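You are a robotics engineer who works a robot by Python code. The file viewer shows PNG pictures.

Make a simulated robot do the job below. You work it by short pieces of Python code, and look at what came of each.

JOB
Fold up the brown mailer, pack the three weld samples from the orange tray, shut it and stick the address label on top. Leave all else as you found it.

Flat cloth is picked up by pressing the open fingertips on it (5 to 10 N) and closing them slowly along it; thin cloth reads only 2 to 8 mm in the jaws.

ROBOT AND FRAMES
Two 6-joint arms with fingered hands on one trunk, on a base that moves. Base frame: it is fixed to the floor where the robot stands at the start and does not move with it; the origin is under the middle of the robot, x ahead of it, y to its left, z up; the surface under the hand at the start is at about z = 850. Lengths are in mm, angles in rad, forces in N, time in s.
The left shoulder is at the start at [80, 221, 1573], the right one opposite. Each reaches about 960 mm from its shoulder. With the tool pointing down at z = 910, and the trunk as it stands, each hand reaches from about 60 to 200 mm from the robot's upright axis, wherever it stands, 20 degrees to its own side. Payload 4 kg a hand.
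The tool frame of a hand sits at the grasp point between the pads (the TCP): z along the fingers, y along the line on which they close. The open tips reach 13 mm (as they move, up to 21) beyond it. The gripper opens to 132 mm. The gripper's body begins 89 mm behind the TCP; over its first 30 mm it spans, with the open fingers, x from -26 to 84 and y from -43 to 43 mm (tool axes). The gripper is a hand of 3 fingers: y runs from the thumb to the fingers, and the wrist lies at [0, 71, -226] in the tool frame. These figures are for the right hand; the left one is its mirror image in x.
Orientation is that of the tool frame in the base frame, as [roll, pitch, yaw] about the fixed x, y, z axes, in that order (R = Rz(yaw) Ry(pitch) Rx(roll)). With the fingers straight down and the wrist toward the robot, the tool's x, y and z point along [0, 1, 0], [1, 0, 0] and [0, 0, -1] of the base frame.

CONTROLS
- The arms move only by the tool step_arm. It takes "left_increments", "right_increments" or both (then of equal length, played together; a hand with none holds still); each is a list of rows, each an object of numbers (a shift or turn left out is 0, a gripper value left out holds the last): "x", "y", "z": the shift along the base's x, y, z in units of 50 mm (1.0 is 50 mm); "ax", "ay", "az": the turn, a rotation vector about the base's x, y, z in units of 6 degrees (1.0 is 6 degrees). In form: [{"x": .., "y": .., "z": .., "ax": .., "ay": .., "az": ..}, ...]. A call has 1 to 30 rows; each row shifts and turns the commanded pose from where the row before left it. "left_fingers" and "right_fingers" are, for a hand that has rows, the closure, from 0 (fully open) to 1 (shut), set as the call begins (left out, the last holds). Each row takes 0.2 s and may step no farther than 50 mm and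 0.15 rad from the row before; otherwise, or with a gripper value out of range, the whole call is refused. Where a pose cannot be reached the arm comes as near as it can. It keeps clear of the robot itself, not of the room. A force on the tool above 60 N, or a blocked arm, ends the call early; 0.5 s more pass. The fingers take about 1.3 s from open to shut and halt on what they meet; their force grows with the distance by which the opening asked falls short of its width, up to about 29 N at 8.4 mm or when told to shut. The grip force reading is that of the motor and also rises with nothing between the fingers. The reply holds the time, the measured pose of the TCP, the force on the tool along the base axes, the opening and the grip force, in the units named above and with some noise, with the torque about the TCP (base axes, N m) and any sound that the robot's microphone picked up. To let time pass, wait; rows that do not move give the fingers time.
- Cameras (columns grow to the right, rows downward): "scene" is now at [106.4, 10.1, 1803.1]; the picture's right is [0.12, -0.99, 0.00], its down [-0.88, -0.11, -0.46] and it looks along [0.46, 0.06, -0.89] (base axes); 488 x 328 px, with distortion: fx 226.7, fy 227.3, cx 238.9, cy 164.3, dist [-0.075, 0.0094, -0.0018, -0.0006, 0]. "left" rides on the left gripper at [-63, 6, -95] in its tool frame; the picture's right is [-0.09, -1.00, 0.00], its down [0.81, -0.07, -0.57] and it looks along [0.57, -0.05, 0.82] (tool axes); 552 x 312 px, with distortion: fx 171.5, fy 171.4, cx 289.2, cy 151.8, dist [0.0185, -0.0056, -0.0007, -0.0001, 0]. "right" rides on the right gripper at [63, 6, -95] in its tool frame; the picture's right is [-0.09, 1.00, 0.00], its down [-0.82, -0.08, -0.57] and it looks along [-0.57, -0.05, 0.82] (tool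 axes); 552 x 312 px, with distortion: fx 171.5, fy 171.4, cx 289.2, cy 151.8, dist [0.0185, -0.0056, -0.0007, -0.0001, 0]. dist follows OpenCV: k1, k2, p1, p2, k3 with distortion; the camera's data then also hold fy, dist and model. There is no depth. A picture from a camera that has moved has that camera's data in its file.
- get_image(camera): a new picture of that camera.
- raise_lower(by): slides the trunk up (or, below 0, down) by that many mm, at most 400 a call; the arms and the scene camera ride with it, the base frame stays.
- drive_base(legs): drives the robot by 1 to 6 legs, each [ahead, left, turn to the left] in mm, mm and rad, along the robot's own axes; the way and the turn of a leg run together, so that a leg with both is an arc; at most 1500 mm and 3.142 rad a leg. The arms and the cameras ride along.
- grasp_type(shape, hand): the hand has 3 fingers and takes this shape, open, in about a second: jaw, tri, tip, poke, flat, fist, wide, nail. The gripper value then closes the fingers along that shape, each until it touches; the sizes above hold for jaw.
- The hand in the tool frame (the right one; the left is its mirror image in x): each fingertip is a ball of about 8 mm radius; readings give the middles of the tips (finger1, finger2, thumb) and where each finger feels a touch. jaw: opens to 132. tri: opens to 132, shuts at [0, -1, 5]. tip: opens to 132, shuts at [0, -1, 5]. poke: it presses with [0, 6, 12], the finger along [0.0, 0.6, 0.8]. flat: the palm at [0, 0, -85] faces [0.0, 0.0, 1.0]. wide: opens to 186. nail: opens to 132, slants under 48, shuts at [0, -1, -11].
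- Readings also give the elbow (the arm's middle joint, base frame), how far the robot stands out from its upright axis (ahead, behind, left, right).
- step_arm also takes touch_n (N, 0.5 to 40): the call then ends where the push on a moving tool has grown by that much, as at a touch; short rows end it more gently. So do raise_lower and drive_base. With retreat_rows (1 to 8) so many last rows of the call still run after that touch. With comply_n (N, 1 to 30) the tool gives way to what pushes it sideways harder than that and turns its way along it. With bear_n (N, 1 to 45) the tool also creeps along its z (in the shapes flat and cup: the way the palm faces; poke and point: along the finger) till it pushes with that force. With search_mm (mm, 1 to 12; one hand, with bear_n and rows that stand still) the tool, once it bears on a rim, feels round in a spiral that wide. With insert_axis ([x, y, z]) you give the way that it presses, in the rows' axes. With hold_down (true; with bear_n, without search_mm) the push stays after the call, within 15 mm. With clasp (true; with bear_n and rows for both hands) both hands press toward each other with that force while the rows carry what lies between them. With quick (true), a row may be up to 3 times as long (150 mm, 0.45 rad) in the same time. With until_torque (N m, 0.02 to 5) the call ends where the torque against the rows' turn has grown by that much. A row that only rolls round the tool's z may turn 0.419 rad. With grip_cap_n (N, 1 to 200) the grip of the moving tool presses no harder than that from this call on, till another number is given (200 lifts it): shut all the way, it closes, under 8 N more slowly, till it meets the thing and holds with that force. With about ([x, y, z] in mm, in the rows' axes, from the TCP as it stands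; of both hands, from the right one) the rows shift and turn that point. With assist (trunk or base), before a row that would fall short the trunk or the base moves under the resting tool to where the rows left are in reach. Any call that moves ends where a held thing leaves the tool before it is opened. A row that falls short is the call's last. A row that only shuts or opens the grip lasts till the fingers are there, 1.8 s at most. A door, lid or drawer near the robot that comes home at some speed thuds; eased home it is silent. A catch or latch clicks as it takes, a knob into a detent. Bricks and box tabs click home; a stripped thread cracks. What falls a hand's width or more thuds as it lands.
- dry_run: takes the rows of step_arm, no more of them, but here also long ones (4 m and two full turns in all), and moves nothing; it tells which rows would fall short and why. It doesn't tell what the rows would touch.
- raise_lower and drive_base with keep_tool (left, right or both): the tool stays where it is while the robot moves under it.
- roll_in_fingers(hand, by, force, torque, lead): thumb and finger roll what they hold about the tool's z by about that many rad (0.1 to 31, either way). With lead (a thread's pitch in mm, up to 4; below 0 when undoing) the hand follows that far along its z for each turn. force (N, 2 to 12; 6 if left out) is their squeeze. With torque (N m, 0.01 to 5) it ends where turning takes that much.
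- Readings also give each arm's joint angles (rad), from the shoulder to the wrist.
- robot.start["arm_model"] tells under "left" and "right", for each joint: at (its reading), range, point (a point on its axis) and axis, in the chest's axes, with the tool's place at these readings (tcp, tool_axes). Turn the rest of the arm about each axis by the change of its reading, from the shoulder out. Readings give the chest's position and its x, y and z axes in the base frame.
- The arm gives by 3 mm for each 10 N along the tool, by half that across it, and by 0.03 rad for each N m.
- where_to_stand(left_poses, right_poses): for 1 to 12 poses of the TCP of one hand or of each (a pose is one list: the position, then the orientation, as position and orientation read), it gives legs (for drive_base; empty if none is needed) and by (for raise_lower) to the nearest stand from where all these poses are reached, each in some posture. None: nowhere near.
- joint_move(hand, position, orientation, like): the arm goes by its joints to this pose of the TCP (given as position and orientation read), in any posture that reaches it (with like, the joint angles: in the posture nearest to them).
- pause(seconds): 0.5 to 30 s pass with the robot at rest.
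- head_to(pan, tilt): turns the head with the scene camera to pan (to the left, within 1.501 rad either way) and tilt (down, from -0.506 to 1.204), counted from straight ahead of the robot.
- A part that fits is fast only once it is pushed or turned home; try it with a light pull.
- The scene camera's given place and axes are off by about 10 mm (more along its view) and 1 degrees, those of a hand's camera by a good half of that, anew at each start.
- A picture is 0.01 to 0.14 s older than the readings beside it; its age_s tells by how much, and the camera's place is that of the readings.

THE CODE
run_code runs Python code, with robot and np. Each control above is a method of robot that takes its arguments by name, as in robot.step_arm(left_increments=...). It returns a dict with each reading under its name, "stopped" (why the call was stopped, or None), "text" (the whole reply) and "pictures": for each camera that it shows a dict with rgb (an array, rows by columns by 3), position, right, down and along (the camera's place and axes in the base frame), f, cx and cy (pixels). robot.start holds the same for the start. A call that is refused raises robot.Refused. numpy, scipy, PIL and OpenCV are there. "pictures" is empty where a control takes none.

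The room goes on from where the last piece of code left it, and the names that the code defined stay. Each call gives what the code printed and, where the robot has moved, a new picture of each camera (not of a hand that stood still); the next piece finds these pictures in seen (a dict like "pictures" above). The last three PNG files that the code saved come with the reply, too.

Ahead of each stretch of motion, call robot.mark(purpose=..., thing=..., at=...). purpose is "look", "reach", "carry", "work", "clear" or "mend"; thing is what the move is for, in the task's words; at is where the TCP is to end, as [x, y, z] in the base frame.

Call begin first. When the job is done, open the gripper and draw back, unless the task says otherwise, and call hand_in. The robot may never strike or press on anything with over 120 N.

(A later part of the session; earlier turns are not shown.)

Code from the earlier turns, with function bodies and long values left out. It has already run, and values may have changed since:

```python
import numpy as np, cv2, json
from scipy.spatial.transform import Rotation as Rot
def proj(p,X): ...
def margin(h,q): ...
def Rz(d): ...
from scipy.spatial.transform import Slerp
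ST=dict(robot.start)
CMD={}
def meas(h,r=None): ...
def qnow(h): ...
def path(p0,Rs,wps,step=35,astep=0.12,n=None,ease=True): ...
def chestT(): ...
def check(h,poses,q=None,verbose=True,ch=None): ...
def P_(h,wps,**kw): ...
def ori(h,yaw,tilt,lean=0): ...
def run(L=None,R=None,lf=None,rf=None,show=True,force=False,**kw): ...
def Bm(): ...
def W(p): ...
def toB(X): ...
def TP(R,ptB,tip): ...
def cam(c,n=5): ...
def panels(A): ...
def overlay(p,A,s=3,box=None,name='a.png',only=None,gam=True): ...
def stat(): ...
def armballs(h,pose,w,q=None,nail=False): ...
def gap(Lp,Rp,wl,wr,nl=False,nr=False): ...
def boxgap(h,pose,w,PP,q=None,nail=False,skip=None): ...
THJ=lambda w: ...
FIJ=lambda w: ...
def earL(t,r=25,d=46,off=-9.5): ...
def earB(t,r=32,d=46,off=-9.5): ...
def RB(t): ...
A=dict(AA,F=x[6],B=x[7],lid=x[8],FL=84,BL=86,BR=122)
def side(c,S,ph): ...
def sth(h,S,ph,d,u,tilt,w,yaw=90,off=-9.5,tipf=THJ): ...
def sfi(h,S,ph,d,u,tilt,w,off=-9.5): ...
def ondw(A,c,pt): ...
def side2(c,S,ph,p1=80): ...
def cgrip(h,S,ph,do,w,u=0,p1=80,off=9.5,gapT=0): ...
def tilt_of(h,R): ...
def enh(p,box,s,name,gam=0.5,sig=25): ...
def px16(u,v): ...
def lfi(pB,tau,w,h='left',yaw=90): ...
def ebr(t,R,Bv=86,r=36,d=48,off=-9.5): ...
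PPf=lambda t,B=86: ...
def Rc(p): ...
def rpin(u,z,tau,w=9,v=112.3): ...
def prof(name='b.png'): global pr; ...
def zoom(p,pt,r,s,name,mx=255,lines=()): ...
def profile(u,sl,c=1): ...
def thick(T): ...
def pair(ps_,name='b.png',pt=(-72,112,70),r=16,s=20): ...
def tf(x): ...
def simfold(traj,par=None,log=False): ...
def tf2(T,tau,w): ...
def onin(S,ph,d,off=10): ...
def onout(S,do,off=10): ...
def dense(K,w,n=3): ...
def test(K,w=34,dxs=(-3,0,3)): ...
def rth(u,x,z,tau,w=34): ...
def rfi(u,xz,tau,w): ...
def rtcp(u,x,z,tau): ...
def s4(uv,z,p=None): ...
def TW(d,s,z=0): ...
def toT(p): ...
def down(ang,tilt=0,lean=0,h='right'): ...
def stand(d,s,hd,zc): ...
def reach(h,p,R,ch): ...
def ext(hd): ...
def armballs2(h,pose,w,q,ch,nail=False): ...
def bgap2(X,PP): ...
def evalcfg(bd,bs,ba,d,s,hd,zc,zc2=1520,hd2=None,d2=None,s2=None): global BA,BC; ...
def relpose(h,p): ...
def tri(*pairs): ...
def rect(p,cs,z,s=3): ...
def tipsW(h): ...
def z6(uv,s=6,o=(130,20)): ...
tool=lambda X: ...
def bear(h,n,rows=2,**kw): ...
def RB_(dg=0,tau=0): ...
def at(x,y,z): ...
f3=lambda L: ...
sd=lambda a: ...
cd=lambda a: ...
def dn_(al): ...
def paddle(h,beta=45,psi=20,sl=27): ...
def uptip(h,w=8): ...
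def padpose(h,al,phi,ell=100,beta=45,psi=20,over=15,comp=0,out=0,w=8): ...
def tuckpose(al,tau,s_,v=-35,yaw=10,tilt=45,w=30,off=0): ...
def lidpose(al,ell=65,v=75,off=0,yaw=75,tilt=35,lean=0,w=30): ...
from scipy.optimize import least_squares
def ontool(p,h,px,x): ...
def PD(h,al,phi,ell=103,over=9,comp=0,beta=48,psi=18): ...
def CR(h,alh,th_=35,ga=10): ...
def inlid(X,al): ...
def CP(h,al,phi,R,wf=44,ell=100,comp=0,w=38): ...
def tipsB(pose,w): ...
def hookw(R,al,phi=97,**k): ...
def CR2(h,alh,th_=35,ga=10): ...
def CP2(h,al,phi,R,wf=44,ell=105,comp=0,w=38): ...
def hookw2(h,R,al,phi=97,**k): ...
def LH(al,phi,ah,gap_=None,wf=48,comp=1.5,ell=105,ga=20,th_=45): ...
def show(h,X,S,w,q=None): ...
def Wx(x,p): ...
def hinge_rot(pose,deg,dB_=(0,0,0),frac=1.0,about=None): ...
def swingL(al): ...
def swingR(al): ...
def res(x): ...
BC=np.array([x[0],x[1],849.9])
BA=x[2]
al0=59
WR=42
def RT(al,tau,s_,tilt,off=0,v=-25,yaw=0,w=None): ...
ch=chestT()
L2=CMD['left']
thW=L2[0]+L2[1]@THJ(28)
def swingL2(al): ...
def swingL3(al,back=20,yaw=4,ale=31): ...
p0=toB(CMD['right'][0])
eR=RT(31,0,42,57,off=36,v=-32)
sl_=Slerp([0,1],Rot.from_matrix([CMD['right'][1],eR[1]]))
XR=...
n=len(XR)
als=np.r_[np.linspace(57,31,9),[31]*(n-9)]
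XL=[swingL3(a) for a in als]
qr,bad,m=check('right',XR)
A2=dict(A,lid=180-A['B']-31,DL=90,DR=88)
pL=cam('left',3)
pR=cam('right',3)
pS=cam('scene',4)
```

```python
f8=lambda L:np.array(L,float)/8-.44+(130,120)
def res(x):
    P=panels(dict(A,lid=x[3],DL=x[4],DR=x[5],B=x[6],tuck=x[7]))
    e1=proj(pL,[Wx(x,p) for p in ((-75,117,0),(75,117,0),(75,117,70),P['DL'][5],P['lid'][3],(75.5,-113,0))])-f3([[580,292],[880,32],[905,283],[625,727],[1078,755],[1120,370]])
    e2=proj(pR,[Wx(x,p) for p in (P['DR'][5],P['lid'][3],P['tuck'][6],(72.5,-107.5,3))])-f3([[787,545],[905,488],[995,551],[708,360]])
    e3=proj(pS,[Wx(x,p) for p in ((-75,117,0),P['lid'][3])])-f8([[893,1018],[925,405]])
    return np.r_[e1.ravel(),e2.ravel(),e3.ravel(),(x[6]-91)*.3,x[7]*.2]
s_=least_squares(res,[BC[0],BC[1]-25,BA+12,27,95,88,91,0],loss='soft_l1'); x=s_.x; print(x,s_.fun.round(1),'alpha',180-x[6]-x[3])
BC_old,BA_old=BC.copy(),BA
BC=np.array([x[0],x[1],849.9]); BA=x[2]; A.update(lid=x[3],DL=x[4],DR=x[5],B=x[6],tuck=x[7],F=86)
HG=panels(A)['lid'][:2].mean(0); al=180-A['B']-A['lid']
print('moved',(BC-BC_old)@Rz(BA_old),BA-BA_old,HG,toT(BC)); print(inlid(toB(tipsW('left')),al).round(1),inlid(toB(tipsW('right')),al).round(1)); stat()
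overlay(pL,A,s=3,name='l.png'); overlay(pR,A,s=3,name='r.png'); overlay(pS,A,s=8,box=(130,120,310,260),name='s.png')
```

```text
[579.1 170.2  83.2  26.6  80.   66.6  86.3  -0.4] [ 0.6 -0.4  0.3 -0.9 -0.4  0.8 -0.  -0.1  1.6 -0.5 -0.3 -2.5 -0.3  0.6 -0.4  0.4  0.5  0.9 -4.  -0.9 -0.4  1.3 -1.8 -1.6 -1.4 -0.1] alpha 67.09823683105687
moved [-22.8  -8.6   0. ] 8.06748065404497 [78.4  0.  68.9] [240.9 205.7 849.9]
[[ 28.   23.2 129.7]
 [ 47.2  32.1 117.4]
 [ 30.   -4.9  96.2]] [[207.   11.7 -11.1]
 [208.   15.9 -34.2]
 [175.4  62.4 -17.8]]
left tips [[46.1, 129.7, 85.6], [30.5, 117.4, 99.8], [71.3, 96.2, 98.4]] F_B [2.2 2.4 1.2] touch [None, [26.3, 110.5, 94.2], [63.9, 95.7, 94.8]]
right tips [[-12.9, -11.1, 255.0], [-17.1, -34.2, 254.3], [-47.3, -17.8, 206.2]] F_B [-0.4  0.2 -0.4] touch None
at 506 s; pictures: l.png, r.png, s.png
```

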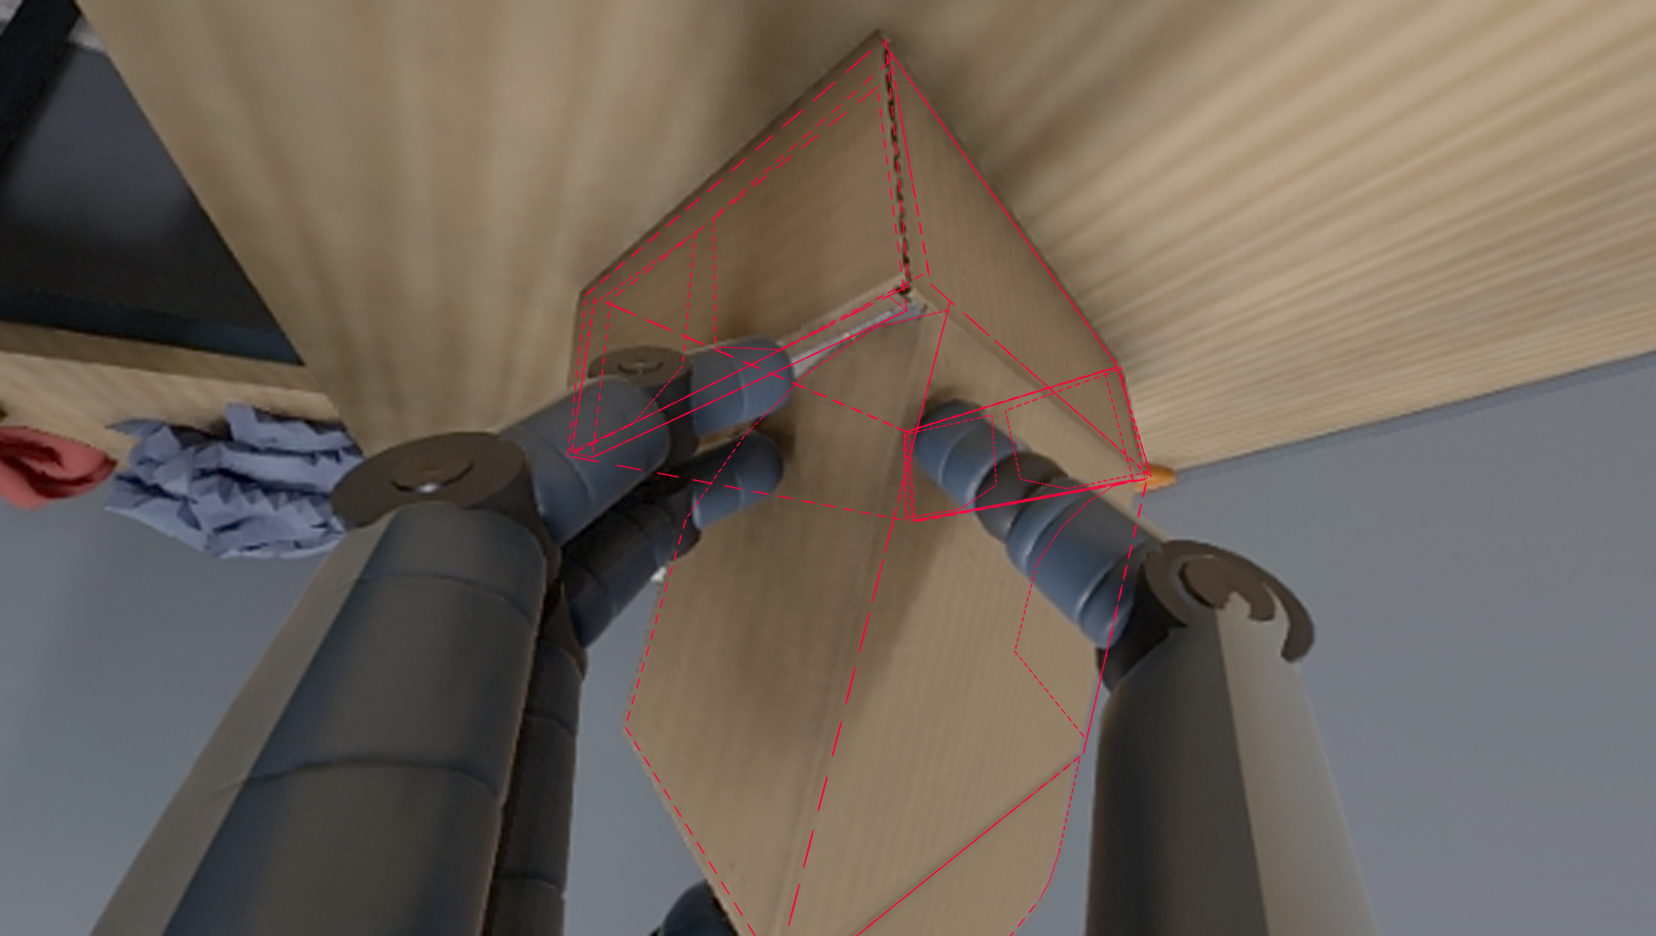

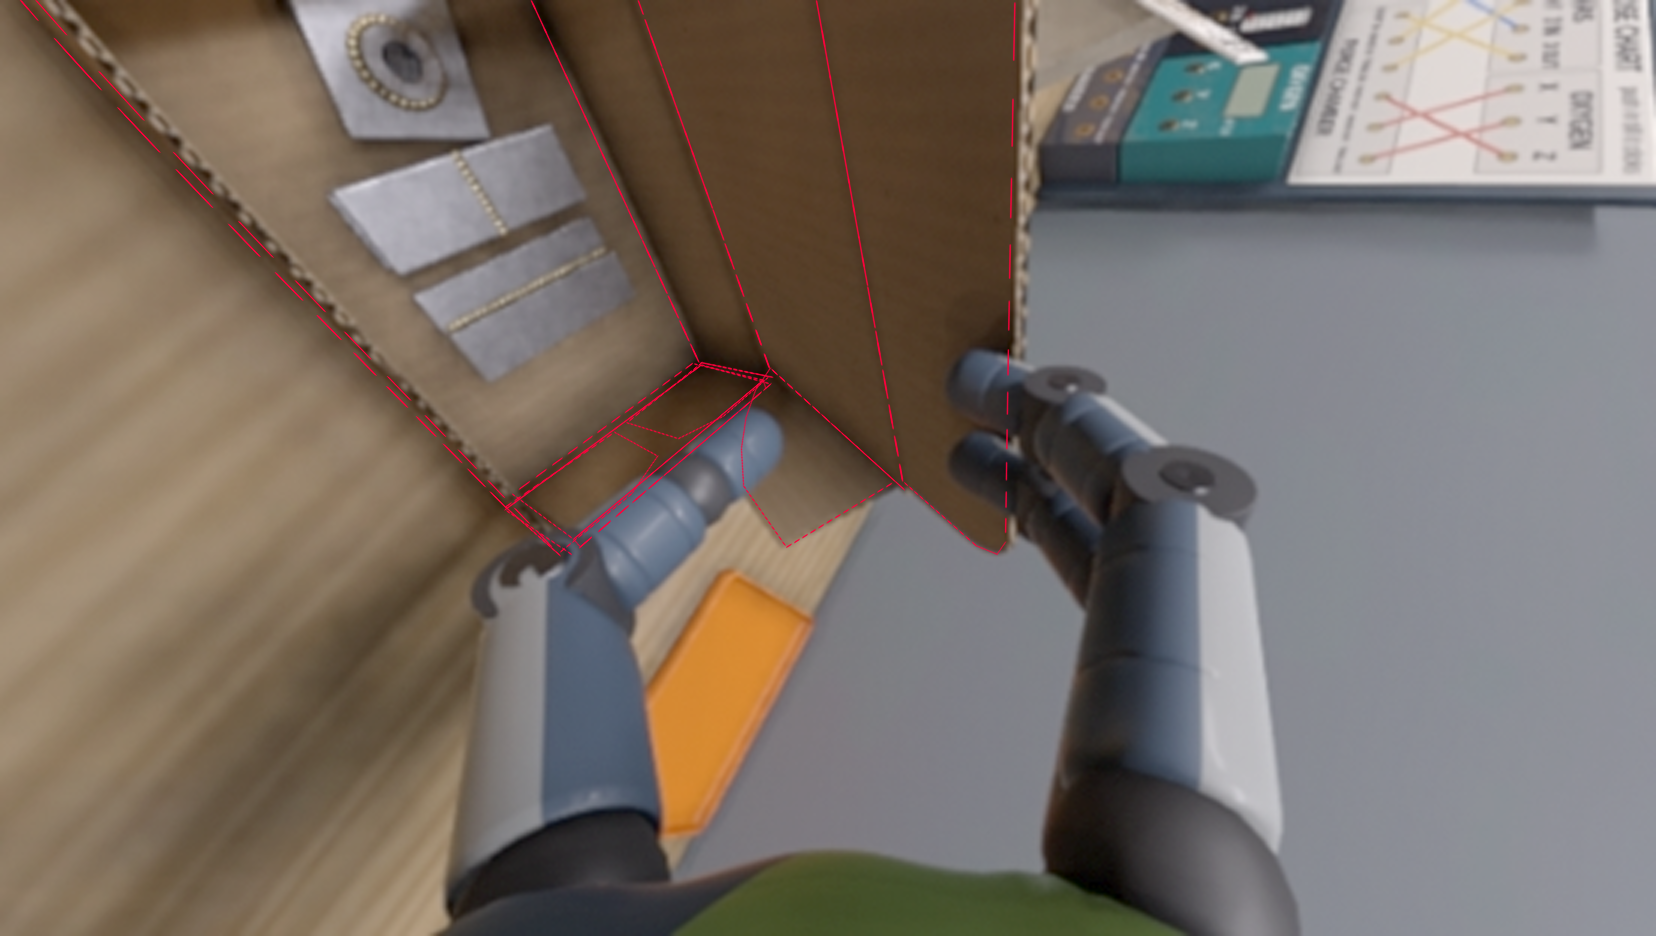

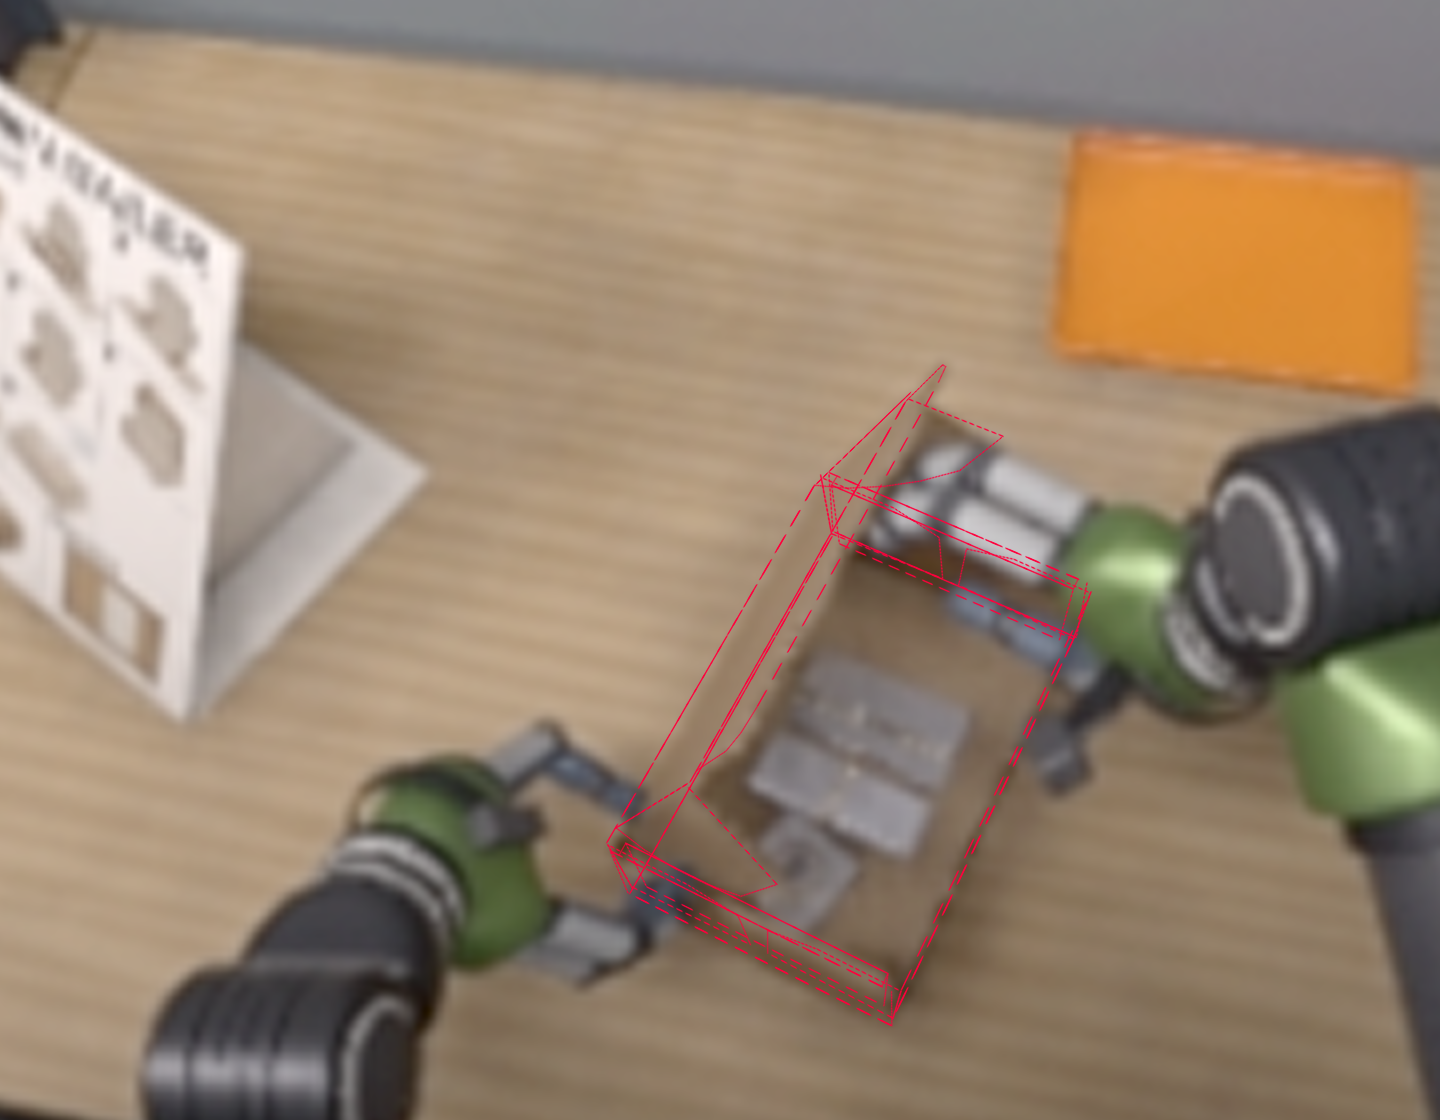

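```python
import inspect
ps=cam('scene',6); pl=cam('left',5); pr=cam('right',5)
overlay(ps,A,s=6,box=(130,100,330,260),name='a.png',only=['lid','tuck','DL','DR','F','SL','SR','B'])
overlay(pl,None,s=3,name='b.png'); overlay(pr,None,s=3,name='c.png')
stat(); print(ST['left_opening'] if 'left_opening' in ST else list(ST.keys()))
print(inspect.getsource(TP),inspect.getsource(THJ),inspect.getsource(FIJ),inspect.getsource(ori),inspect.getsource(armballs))
```

```text
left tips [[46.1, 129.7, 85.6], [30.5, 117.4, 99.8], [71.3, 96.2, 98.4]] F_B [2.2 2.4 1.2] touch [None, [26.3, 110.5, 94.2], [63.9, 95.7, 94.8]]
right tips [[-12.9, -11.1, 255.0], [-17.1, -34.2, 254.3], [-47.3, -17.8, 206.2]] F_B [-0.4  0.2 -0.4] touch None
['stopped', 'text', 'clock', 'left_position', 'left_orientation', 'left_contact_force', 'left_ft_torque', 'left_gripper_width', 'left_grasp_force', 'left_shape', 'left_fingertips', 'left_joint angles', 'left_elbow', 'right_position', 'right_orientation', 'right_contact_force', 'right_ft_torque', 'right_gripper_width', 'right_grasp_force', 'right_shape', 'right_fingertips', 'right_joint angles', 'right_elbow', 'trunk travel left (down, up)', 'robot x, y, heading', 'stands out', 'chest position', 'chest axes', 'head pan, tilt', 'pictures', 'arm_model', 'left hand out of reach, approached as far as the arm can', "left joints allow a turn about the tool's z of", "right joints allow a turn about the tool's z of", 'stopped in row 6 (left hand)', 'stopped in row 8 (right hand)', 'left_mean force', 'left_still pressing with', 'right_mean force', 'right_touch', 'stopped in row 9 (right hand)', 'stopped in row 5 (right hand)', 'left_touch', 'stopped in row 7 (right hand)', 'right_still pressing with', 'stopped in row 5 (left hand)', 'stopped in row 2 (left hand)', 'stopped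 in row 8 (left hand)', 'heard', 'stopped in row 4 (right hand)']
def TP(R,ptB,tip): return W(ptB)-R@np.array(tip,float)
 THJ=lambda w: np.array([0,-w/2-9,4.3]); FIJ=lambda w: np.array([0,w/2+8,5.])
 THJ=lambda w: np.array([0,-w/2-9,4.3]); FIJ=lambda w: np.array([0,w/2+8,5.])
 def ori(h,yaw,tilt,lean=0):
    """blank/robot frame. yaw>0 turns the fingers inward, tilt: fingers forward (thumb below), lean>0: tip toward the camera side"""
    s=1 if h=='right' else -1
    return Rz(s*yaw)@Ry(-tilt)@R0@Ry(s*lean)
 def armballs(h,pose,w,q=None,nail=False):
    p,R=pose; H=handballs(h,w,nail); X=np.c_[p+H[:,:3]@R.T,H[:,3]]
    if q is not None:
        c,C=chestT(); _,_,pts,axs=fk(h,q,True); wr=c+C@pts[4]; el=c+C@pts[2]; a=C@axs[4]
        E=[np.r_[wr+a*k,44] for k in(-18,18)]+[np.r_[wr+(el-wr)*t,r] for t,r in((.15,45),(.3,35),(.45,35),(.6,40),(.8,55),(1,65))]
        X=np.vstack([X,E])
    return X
at 506 s; pictures: a.png, b.png, c.png
```

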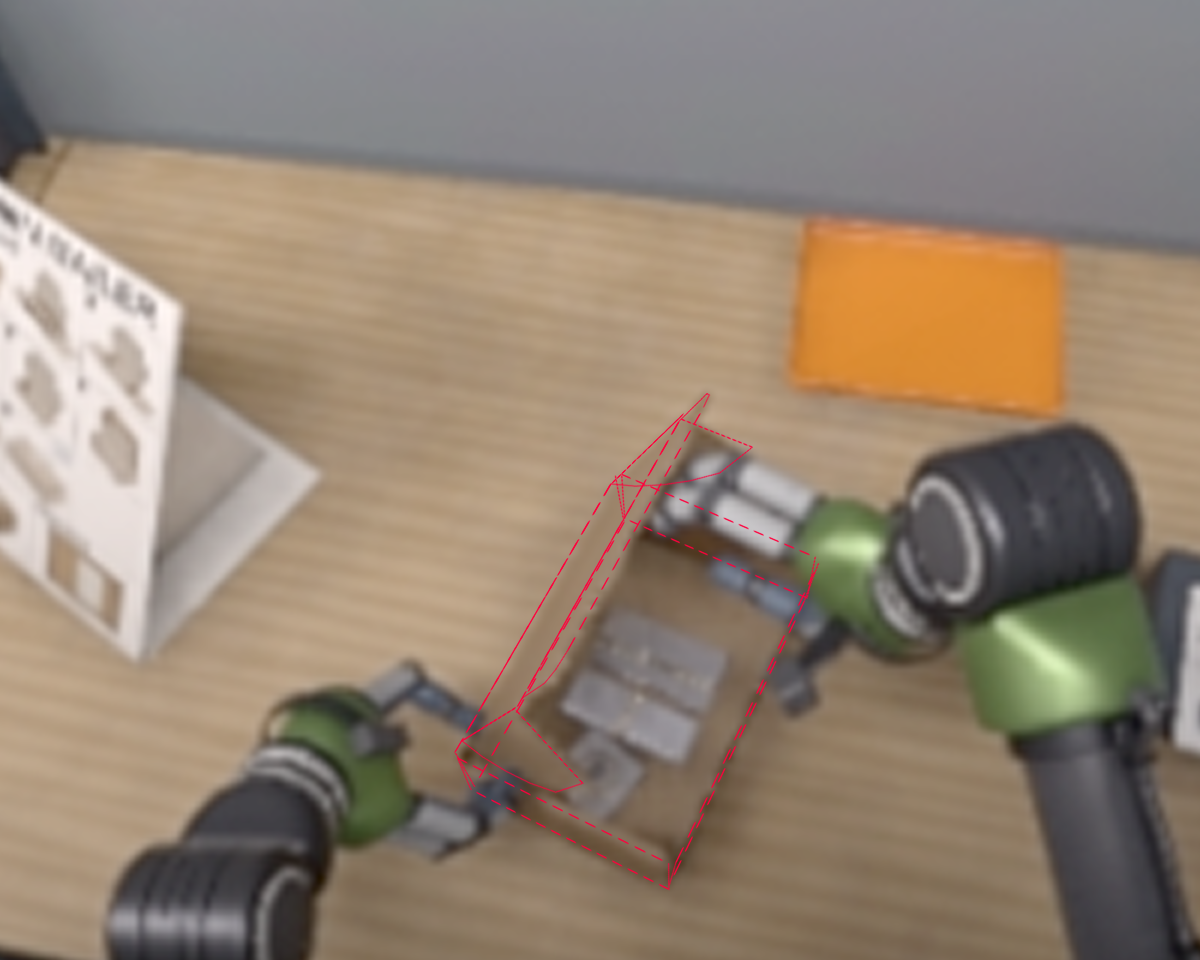

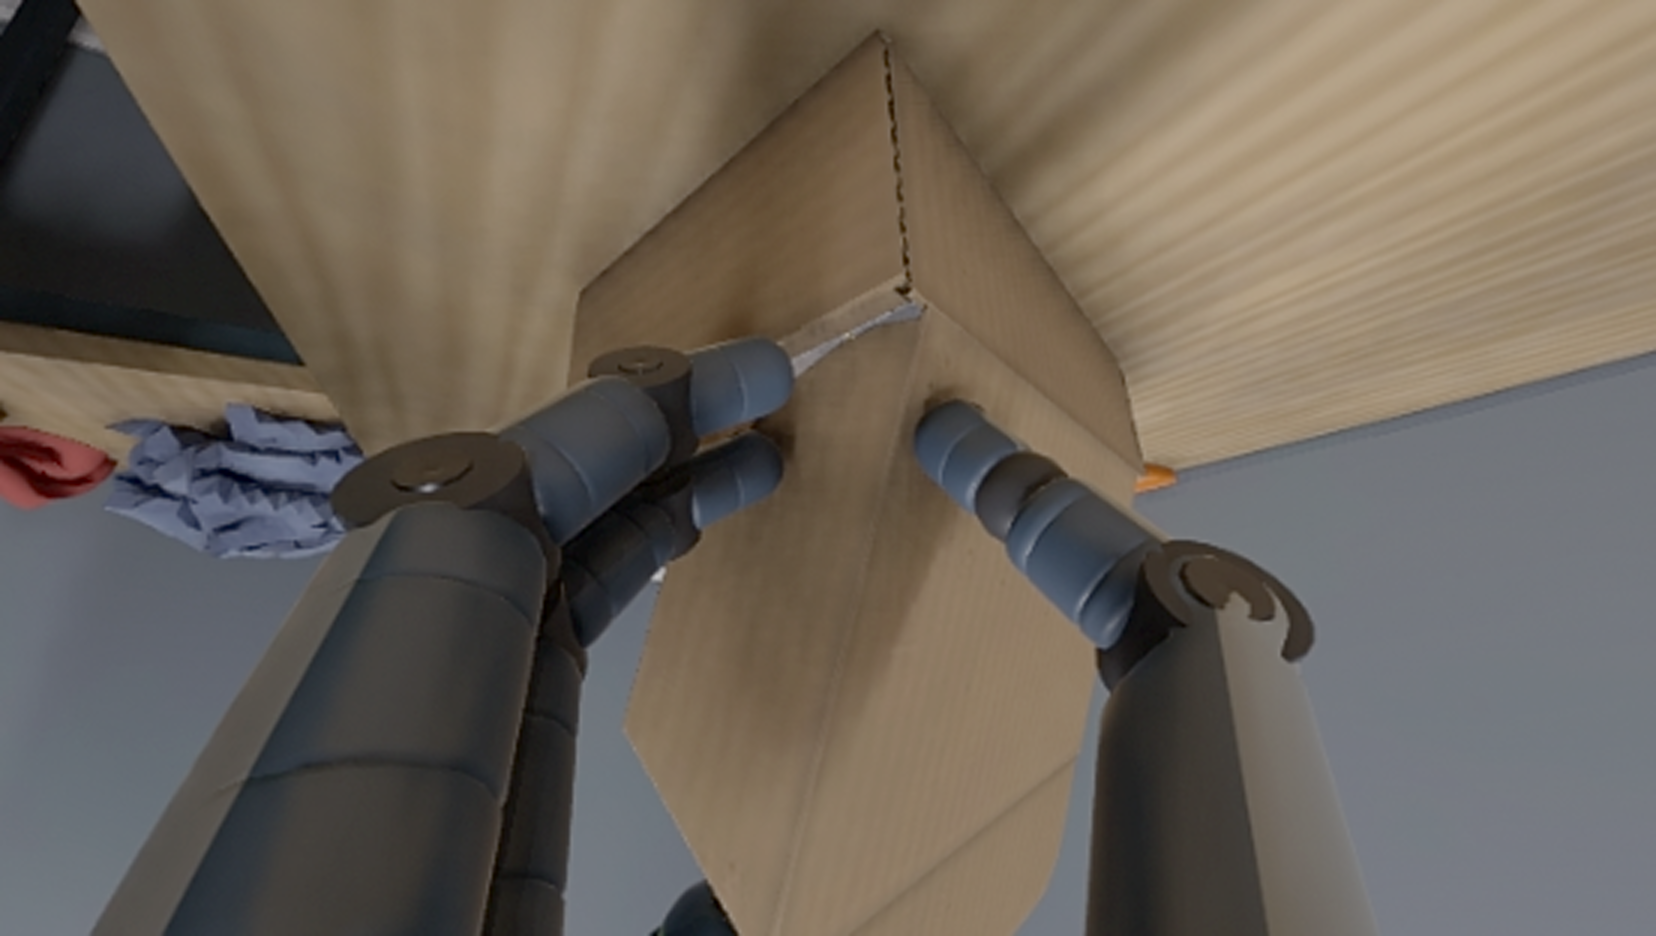

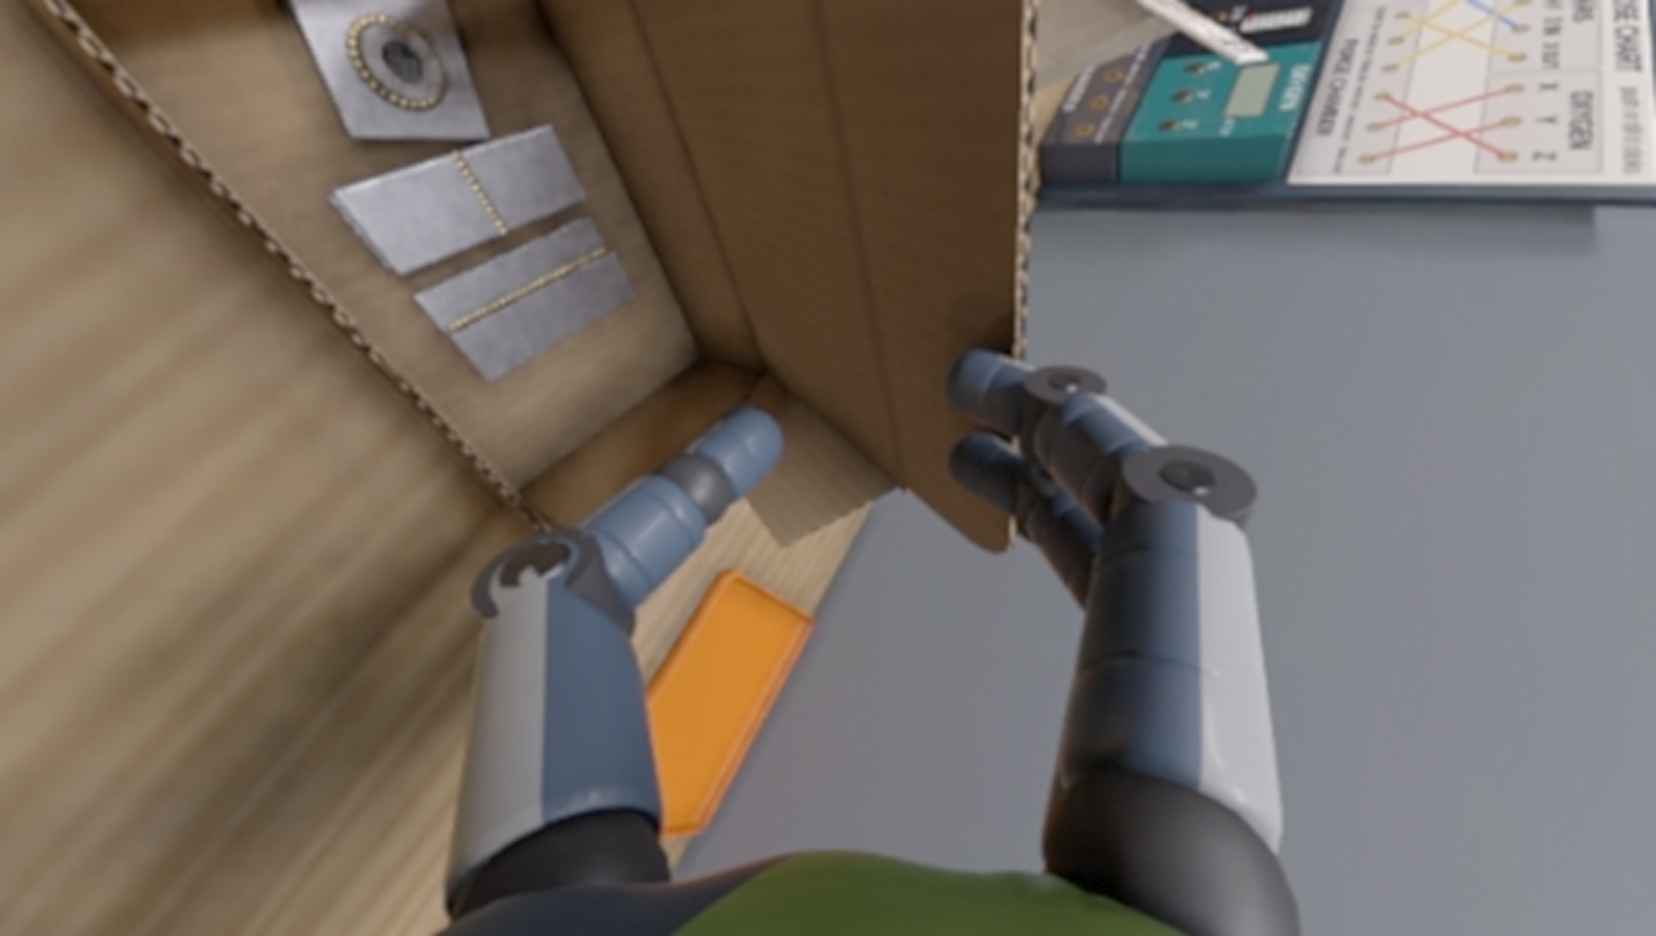

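```python
overlay(pl,A,s=4,box=(150,0,420,312),name='b.png',only=['lid','tuck','DL','SL','SL1','B']); overlay(pr,A,s=4,box=(80,0,400,260),name='c.png',only=['lid','tuck','DR','F','SR','SR1','SR2','B'])
enh(pr,(215,100,315,200),10,'a.png')
for h in ('left','right'):
    print(h,np.round(qnow(h),2),np.round(margin(h,qnow(h)),2), ST[h+'_gripper_width'], ST[h+'_grasp_force'])
print(robot.start['arm_model']['right'])
```

```text
left [-0.3 -0.5  2.   0.2 -0.5 -2.6] [1.6 0.7 0.6 2.6 1.5 0.4] 27.0 0.6
right [-0.  -0.3  2.3  0.2 -1.8 -0.7] [1.9 0.8 0.2 2.7 0.2 2.3] 41.4 0.0
{'at': [0.0843, 0.77877, 0.0, 0.55013, -0.06021, -2.02266, -0.09111], 'range': [[-1.8675, 1.8675], [-1.15192, 2.16421], [0.0, 0.0], [0.03491, 2.56563], [-2.86234, 2.86234], [-2.00713, 2.00713], [-3.00197, 3.00197]], 'point': [[74.6, -222.3, 103.8], [75.0, -222.2, 0.2], [154.0, -228.8, -79.6], [365.1, -246.4, -239.2], [462.1, -254.6, -301.9], [687.3, -273.5, -356.9], [642.6, -273.5, -410.8]], 'axis': [[0.0032, 0.0009, -1.0], [-0.0842, -0.9964, -0.0011], [0.0, 0.0, 0.0], [-0.0842, -0.9964, -0.0011], [0.9682, -0.0816, -0.2365], [-0.0699, -0.9959, 0.0573], [-0.6388, 0.0006, -0.7694]], 'slides': [False, False, False, False, False, False, False], 'tcp': [617.8, -273.4, -582.9], 'tool_axes': [[0.0, 1.0, 0.0008], [1.0, 0.0, 0.0052], [0.0052, 0.0008, -1.0]]}
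at 506 s; pictures: b.png, c.png, a.png
```

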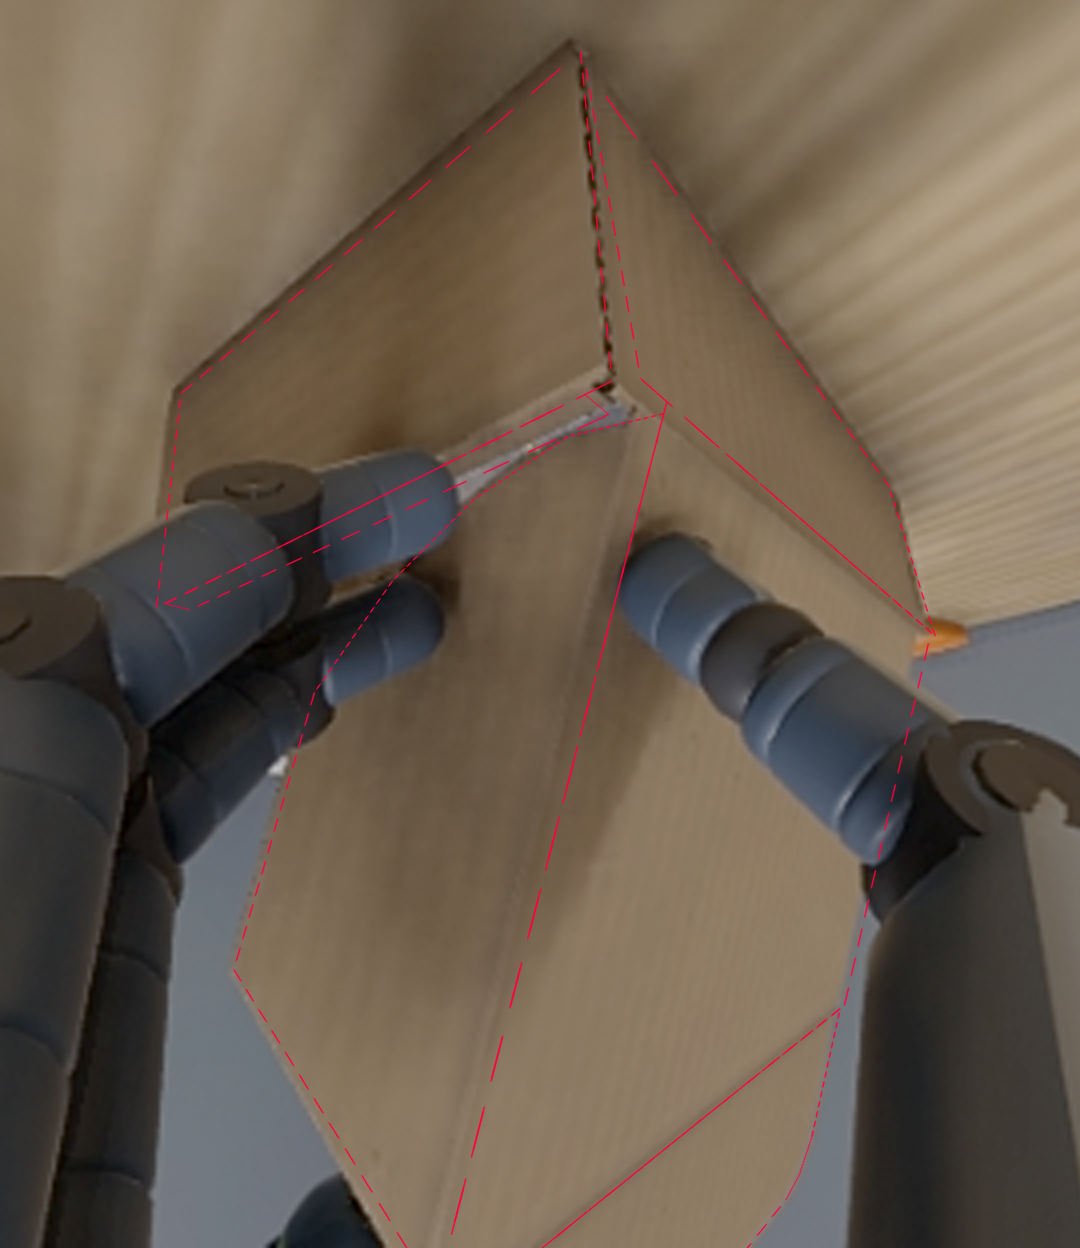

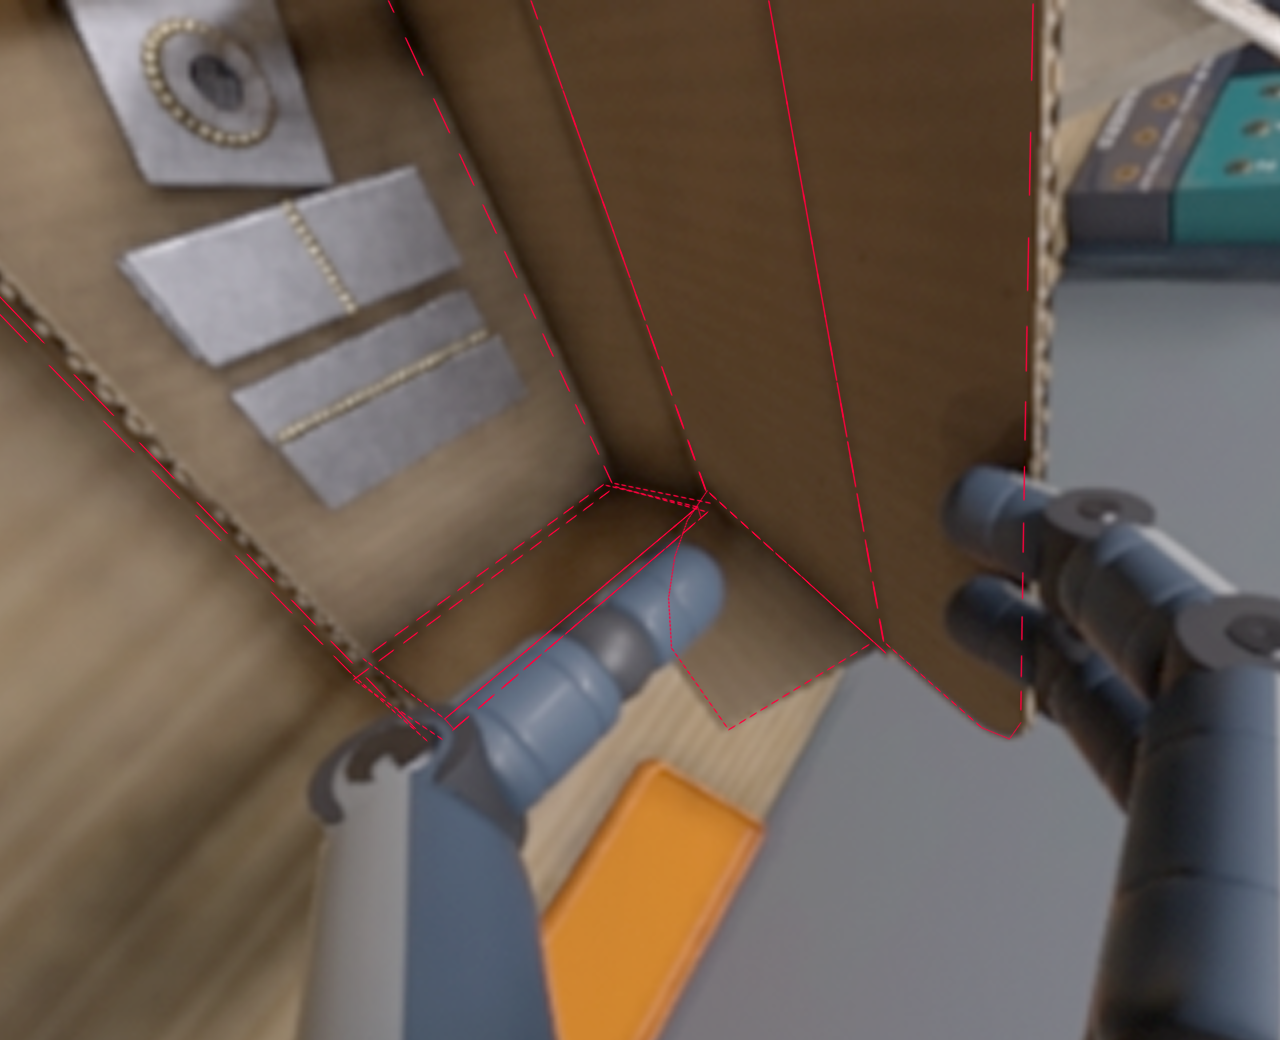

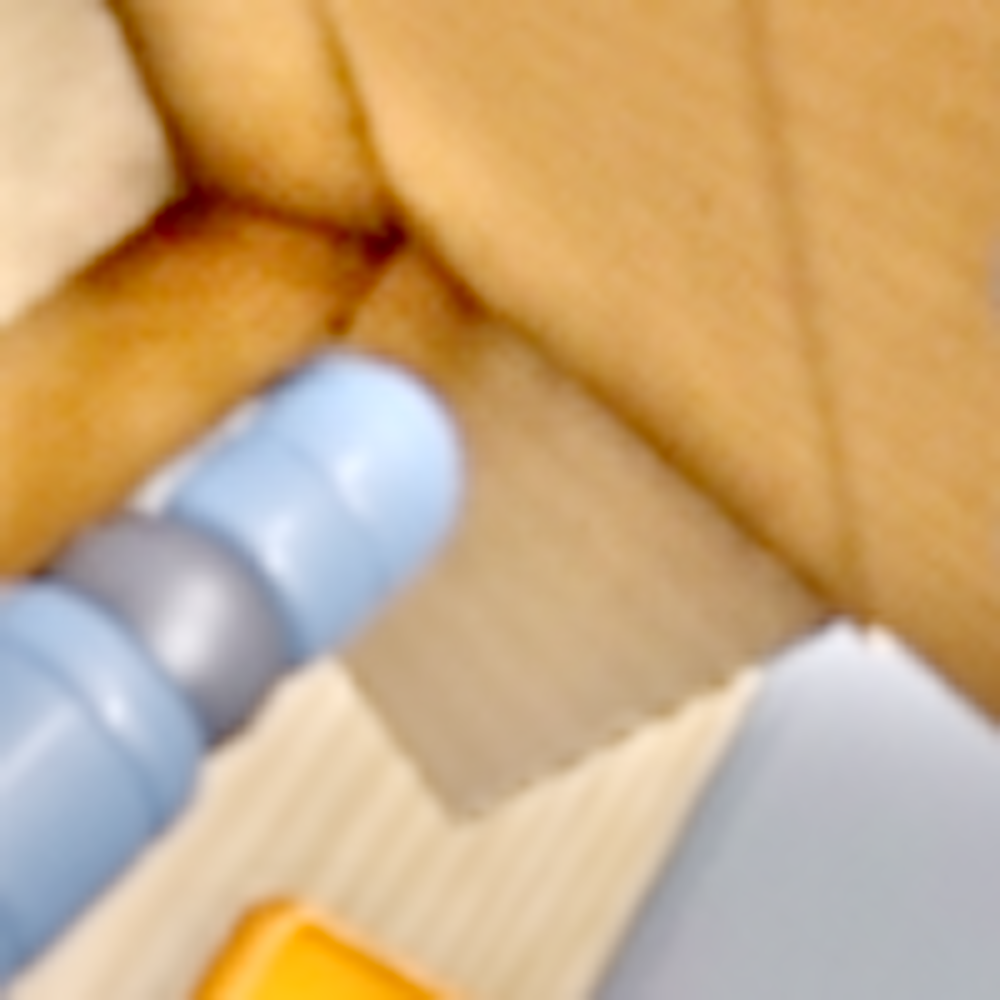

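```python
A.update(B=89.3,lid=22.3); HG=panels(A)['lid'][:2].mean(0); print(HG)
overlay(pl,A,s=4,box=(150,0,420,312),name='b.png',only=['lid','tuck','DL','SL','SL1','B']); overlay(pr,A,s=4,box=(80,0,400,260),name='c.png',only=['lid','tuck','DR','F','SR','SR1','SR2','B'])
print('left now',inlid(toB(tipsW('left')),68.4).round(1), 'cmd-meas',CMD['left'][0]-meas('left')[0])
print((Bm().T@meas('left')[1]).round(2))
for ah in (35,45,55,65,75):
  for th_ in (40,52,62):
    R=CR2('left',ah,th_,20)
    out=[]
    for al in (78,60,40):
        x=CP2('left',al,97,R,wf=44,ell=110,comp=1.5,w=44)
        q,m=reach('left',x[0],x[1],chestT())
        qs,bad,mm=check('left',path(*CMD['left'],[x]),verbose=False)
        out.append((al,round(mm,2),len(bad),inlid(tipsB(x,44),al).round(0)[:, :].tolist()))
    print(ah,th_,np.degrees(np.linalg.norm(Rot.from_matrix(R@meas('left')[1].T).as_rotvec())).round(0),[(o[0],o[1],o[2],o[3][2]) for o in out])
```

```text
[74.8  0.  69. ]
left now [[ 26.   20.6 129.7]
 [ 45.   29.9 117.4]
 [ 28.6  -7.5  96.2]] cmd-meas [ 0.6  0.5 -1.2]
[[-0.6 -0.7 -0.3]
 [-0.6  0.7 -0.5]
 [ 0.6 -0.1 -0.8]]
35 40 48.0 [(78, np.float64(0.51), 0, [145.0, -5.0, 94.0]), (60, np.float64(0.55), 0, [127.0, -14.0, 94.0]), (40, np.float64(0.51), 0, [107.0, -16.0, 94.0])]
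35 52 53.0 [(78, np.float64(0.5), 0, [146.0, -4.0, 96.0]), (60, np.float64(0.53), 0, [129.0, -13.0, 96.0]), (40, np.float64(0.47), 0, [108.0, -16.0, 96.0])]
35 62 59.0 [(78, np.float64(0.47), 0, [148.0, -3.0, 96.0]), (60, np.float64(0.39), 0, [131.0, -13.0, 96.0]), (40, np.float64(0.34), 0, [110.0, -17.0, 96.0])]
45 40 39.0 [(78, np.float64(0.5), 0, [135.0, -11.0, 94.0]), (60, np.float64(0.54), 0, [117.0, -16.0, 94.0]), (40, np.float64(0.58), 0, [96.0, -15.0, 94.0])]
45 52 44.0 [(78, np.float64(0.48), 0, [137.0, -10.0, 96.0]), (60, np.float64(0.53), 0, [119.0, -16.0, 96.0]), (40, np.float64(0.54), 0, [98.0, -15.0, 96.0])]
45 62 50.0 [(78, np.float64(0.48), 0, [139.0, -9.0, 96.0]), (60, np.float64(0.45), 0, [121.0, -16.0, 96.0]), (40, np.float64(0.41), 0, [100.0, -16.0, 96.0])]
55 40 31.0 [(78, np.float64(0.47), 0, [125.0, -14.0, 94.0]), (60, np.float64(0.53), 0, [107.0, -16.0, 94.0]), (40, np.float64(0.59), 0, [86.0, -11.0, 94.0])]
55 52 36.0 [(78, np.float64(0.46), 0, [127.0, -14.0, 96.0]), (60, np.float64(0.51), 0, [108.0, -16.0, 96.0]), (40, np.float64(0.57), 0, [88.0, -12.0, 96.0])]
55 62 42.0 [(78, np.float64(0.46), 0, [129.0, -14.0, 96.0]), (60, np.float64(0.51), 0, [110.0, -17.0, 96.0]), (40, np.float64(0.5), 0, [89.0, -13.0, 96.0])]
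65 40 25.0 [(78, np.float64(0.44), 0, [115.0, -16.0, 94.0]), (60, np.float64(0.52), 0, [96.0, -15.0, 94.0]), (40, np.float64(0.59), 0, [77.0, -6.0, 94.0])]
65 52 29.0 [(78, np.float64(0.42), 0, [117.0, -16.0, 96.0]), (60, np.float64(0.5), 0, [98.0, -15.0, 96.0]), (40, np.float64(0.57), 0, [78.0, -7.0, 96.0])]
65 62 34.0 [(78, np.float64(0.43), 0, [119.0, -16.0, 96.0]), (60, np.float64(0.49), 0, [100.0, -16.0, 96.0]), (40, np.float64(0.55), 0, [80.0, -9.0, 96.0])]
75 40 22.0 [(78, np.float64(0.43), 0, [104.0, -16.0, 94.0]), (60, np.float64(0.51), 0, [86.0, -11.0, 94.0]), (40, np.float64(0.6), 0, [68.0, 0.0, 94.0])]
75 52 23.0 [(78, np.float64(0.39), 0, [106.0, -16.0, 96.0]), (60, np.float64(0.47), 0, [88.0, -12.0, 96.0]), (40, np.float64(0.56), 0, [70.0, -1.0, 96.0])]
75 62 29.0 [(78, np.float64(0.39), 0, [108.0, -17.0, 96.0]), (60, np.float64(0.47), 0, [89.0, -13.0, 96.0]), (40, np.float64(0.55), 0, [71.0, -2.0, 96.0])]
at 506 s; pictures: b.png, c.png
```

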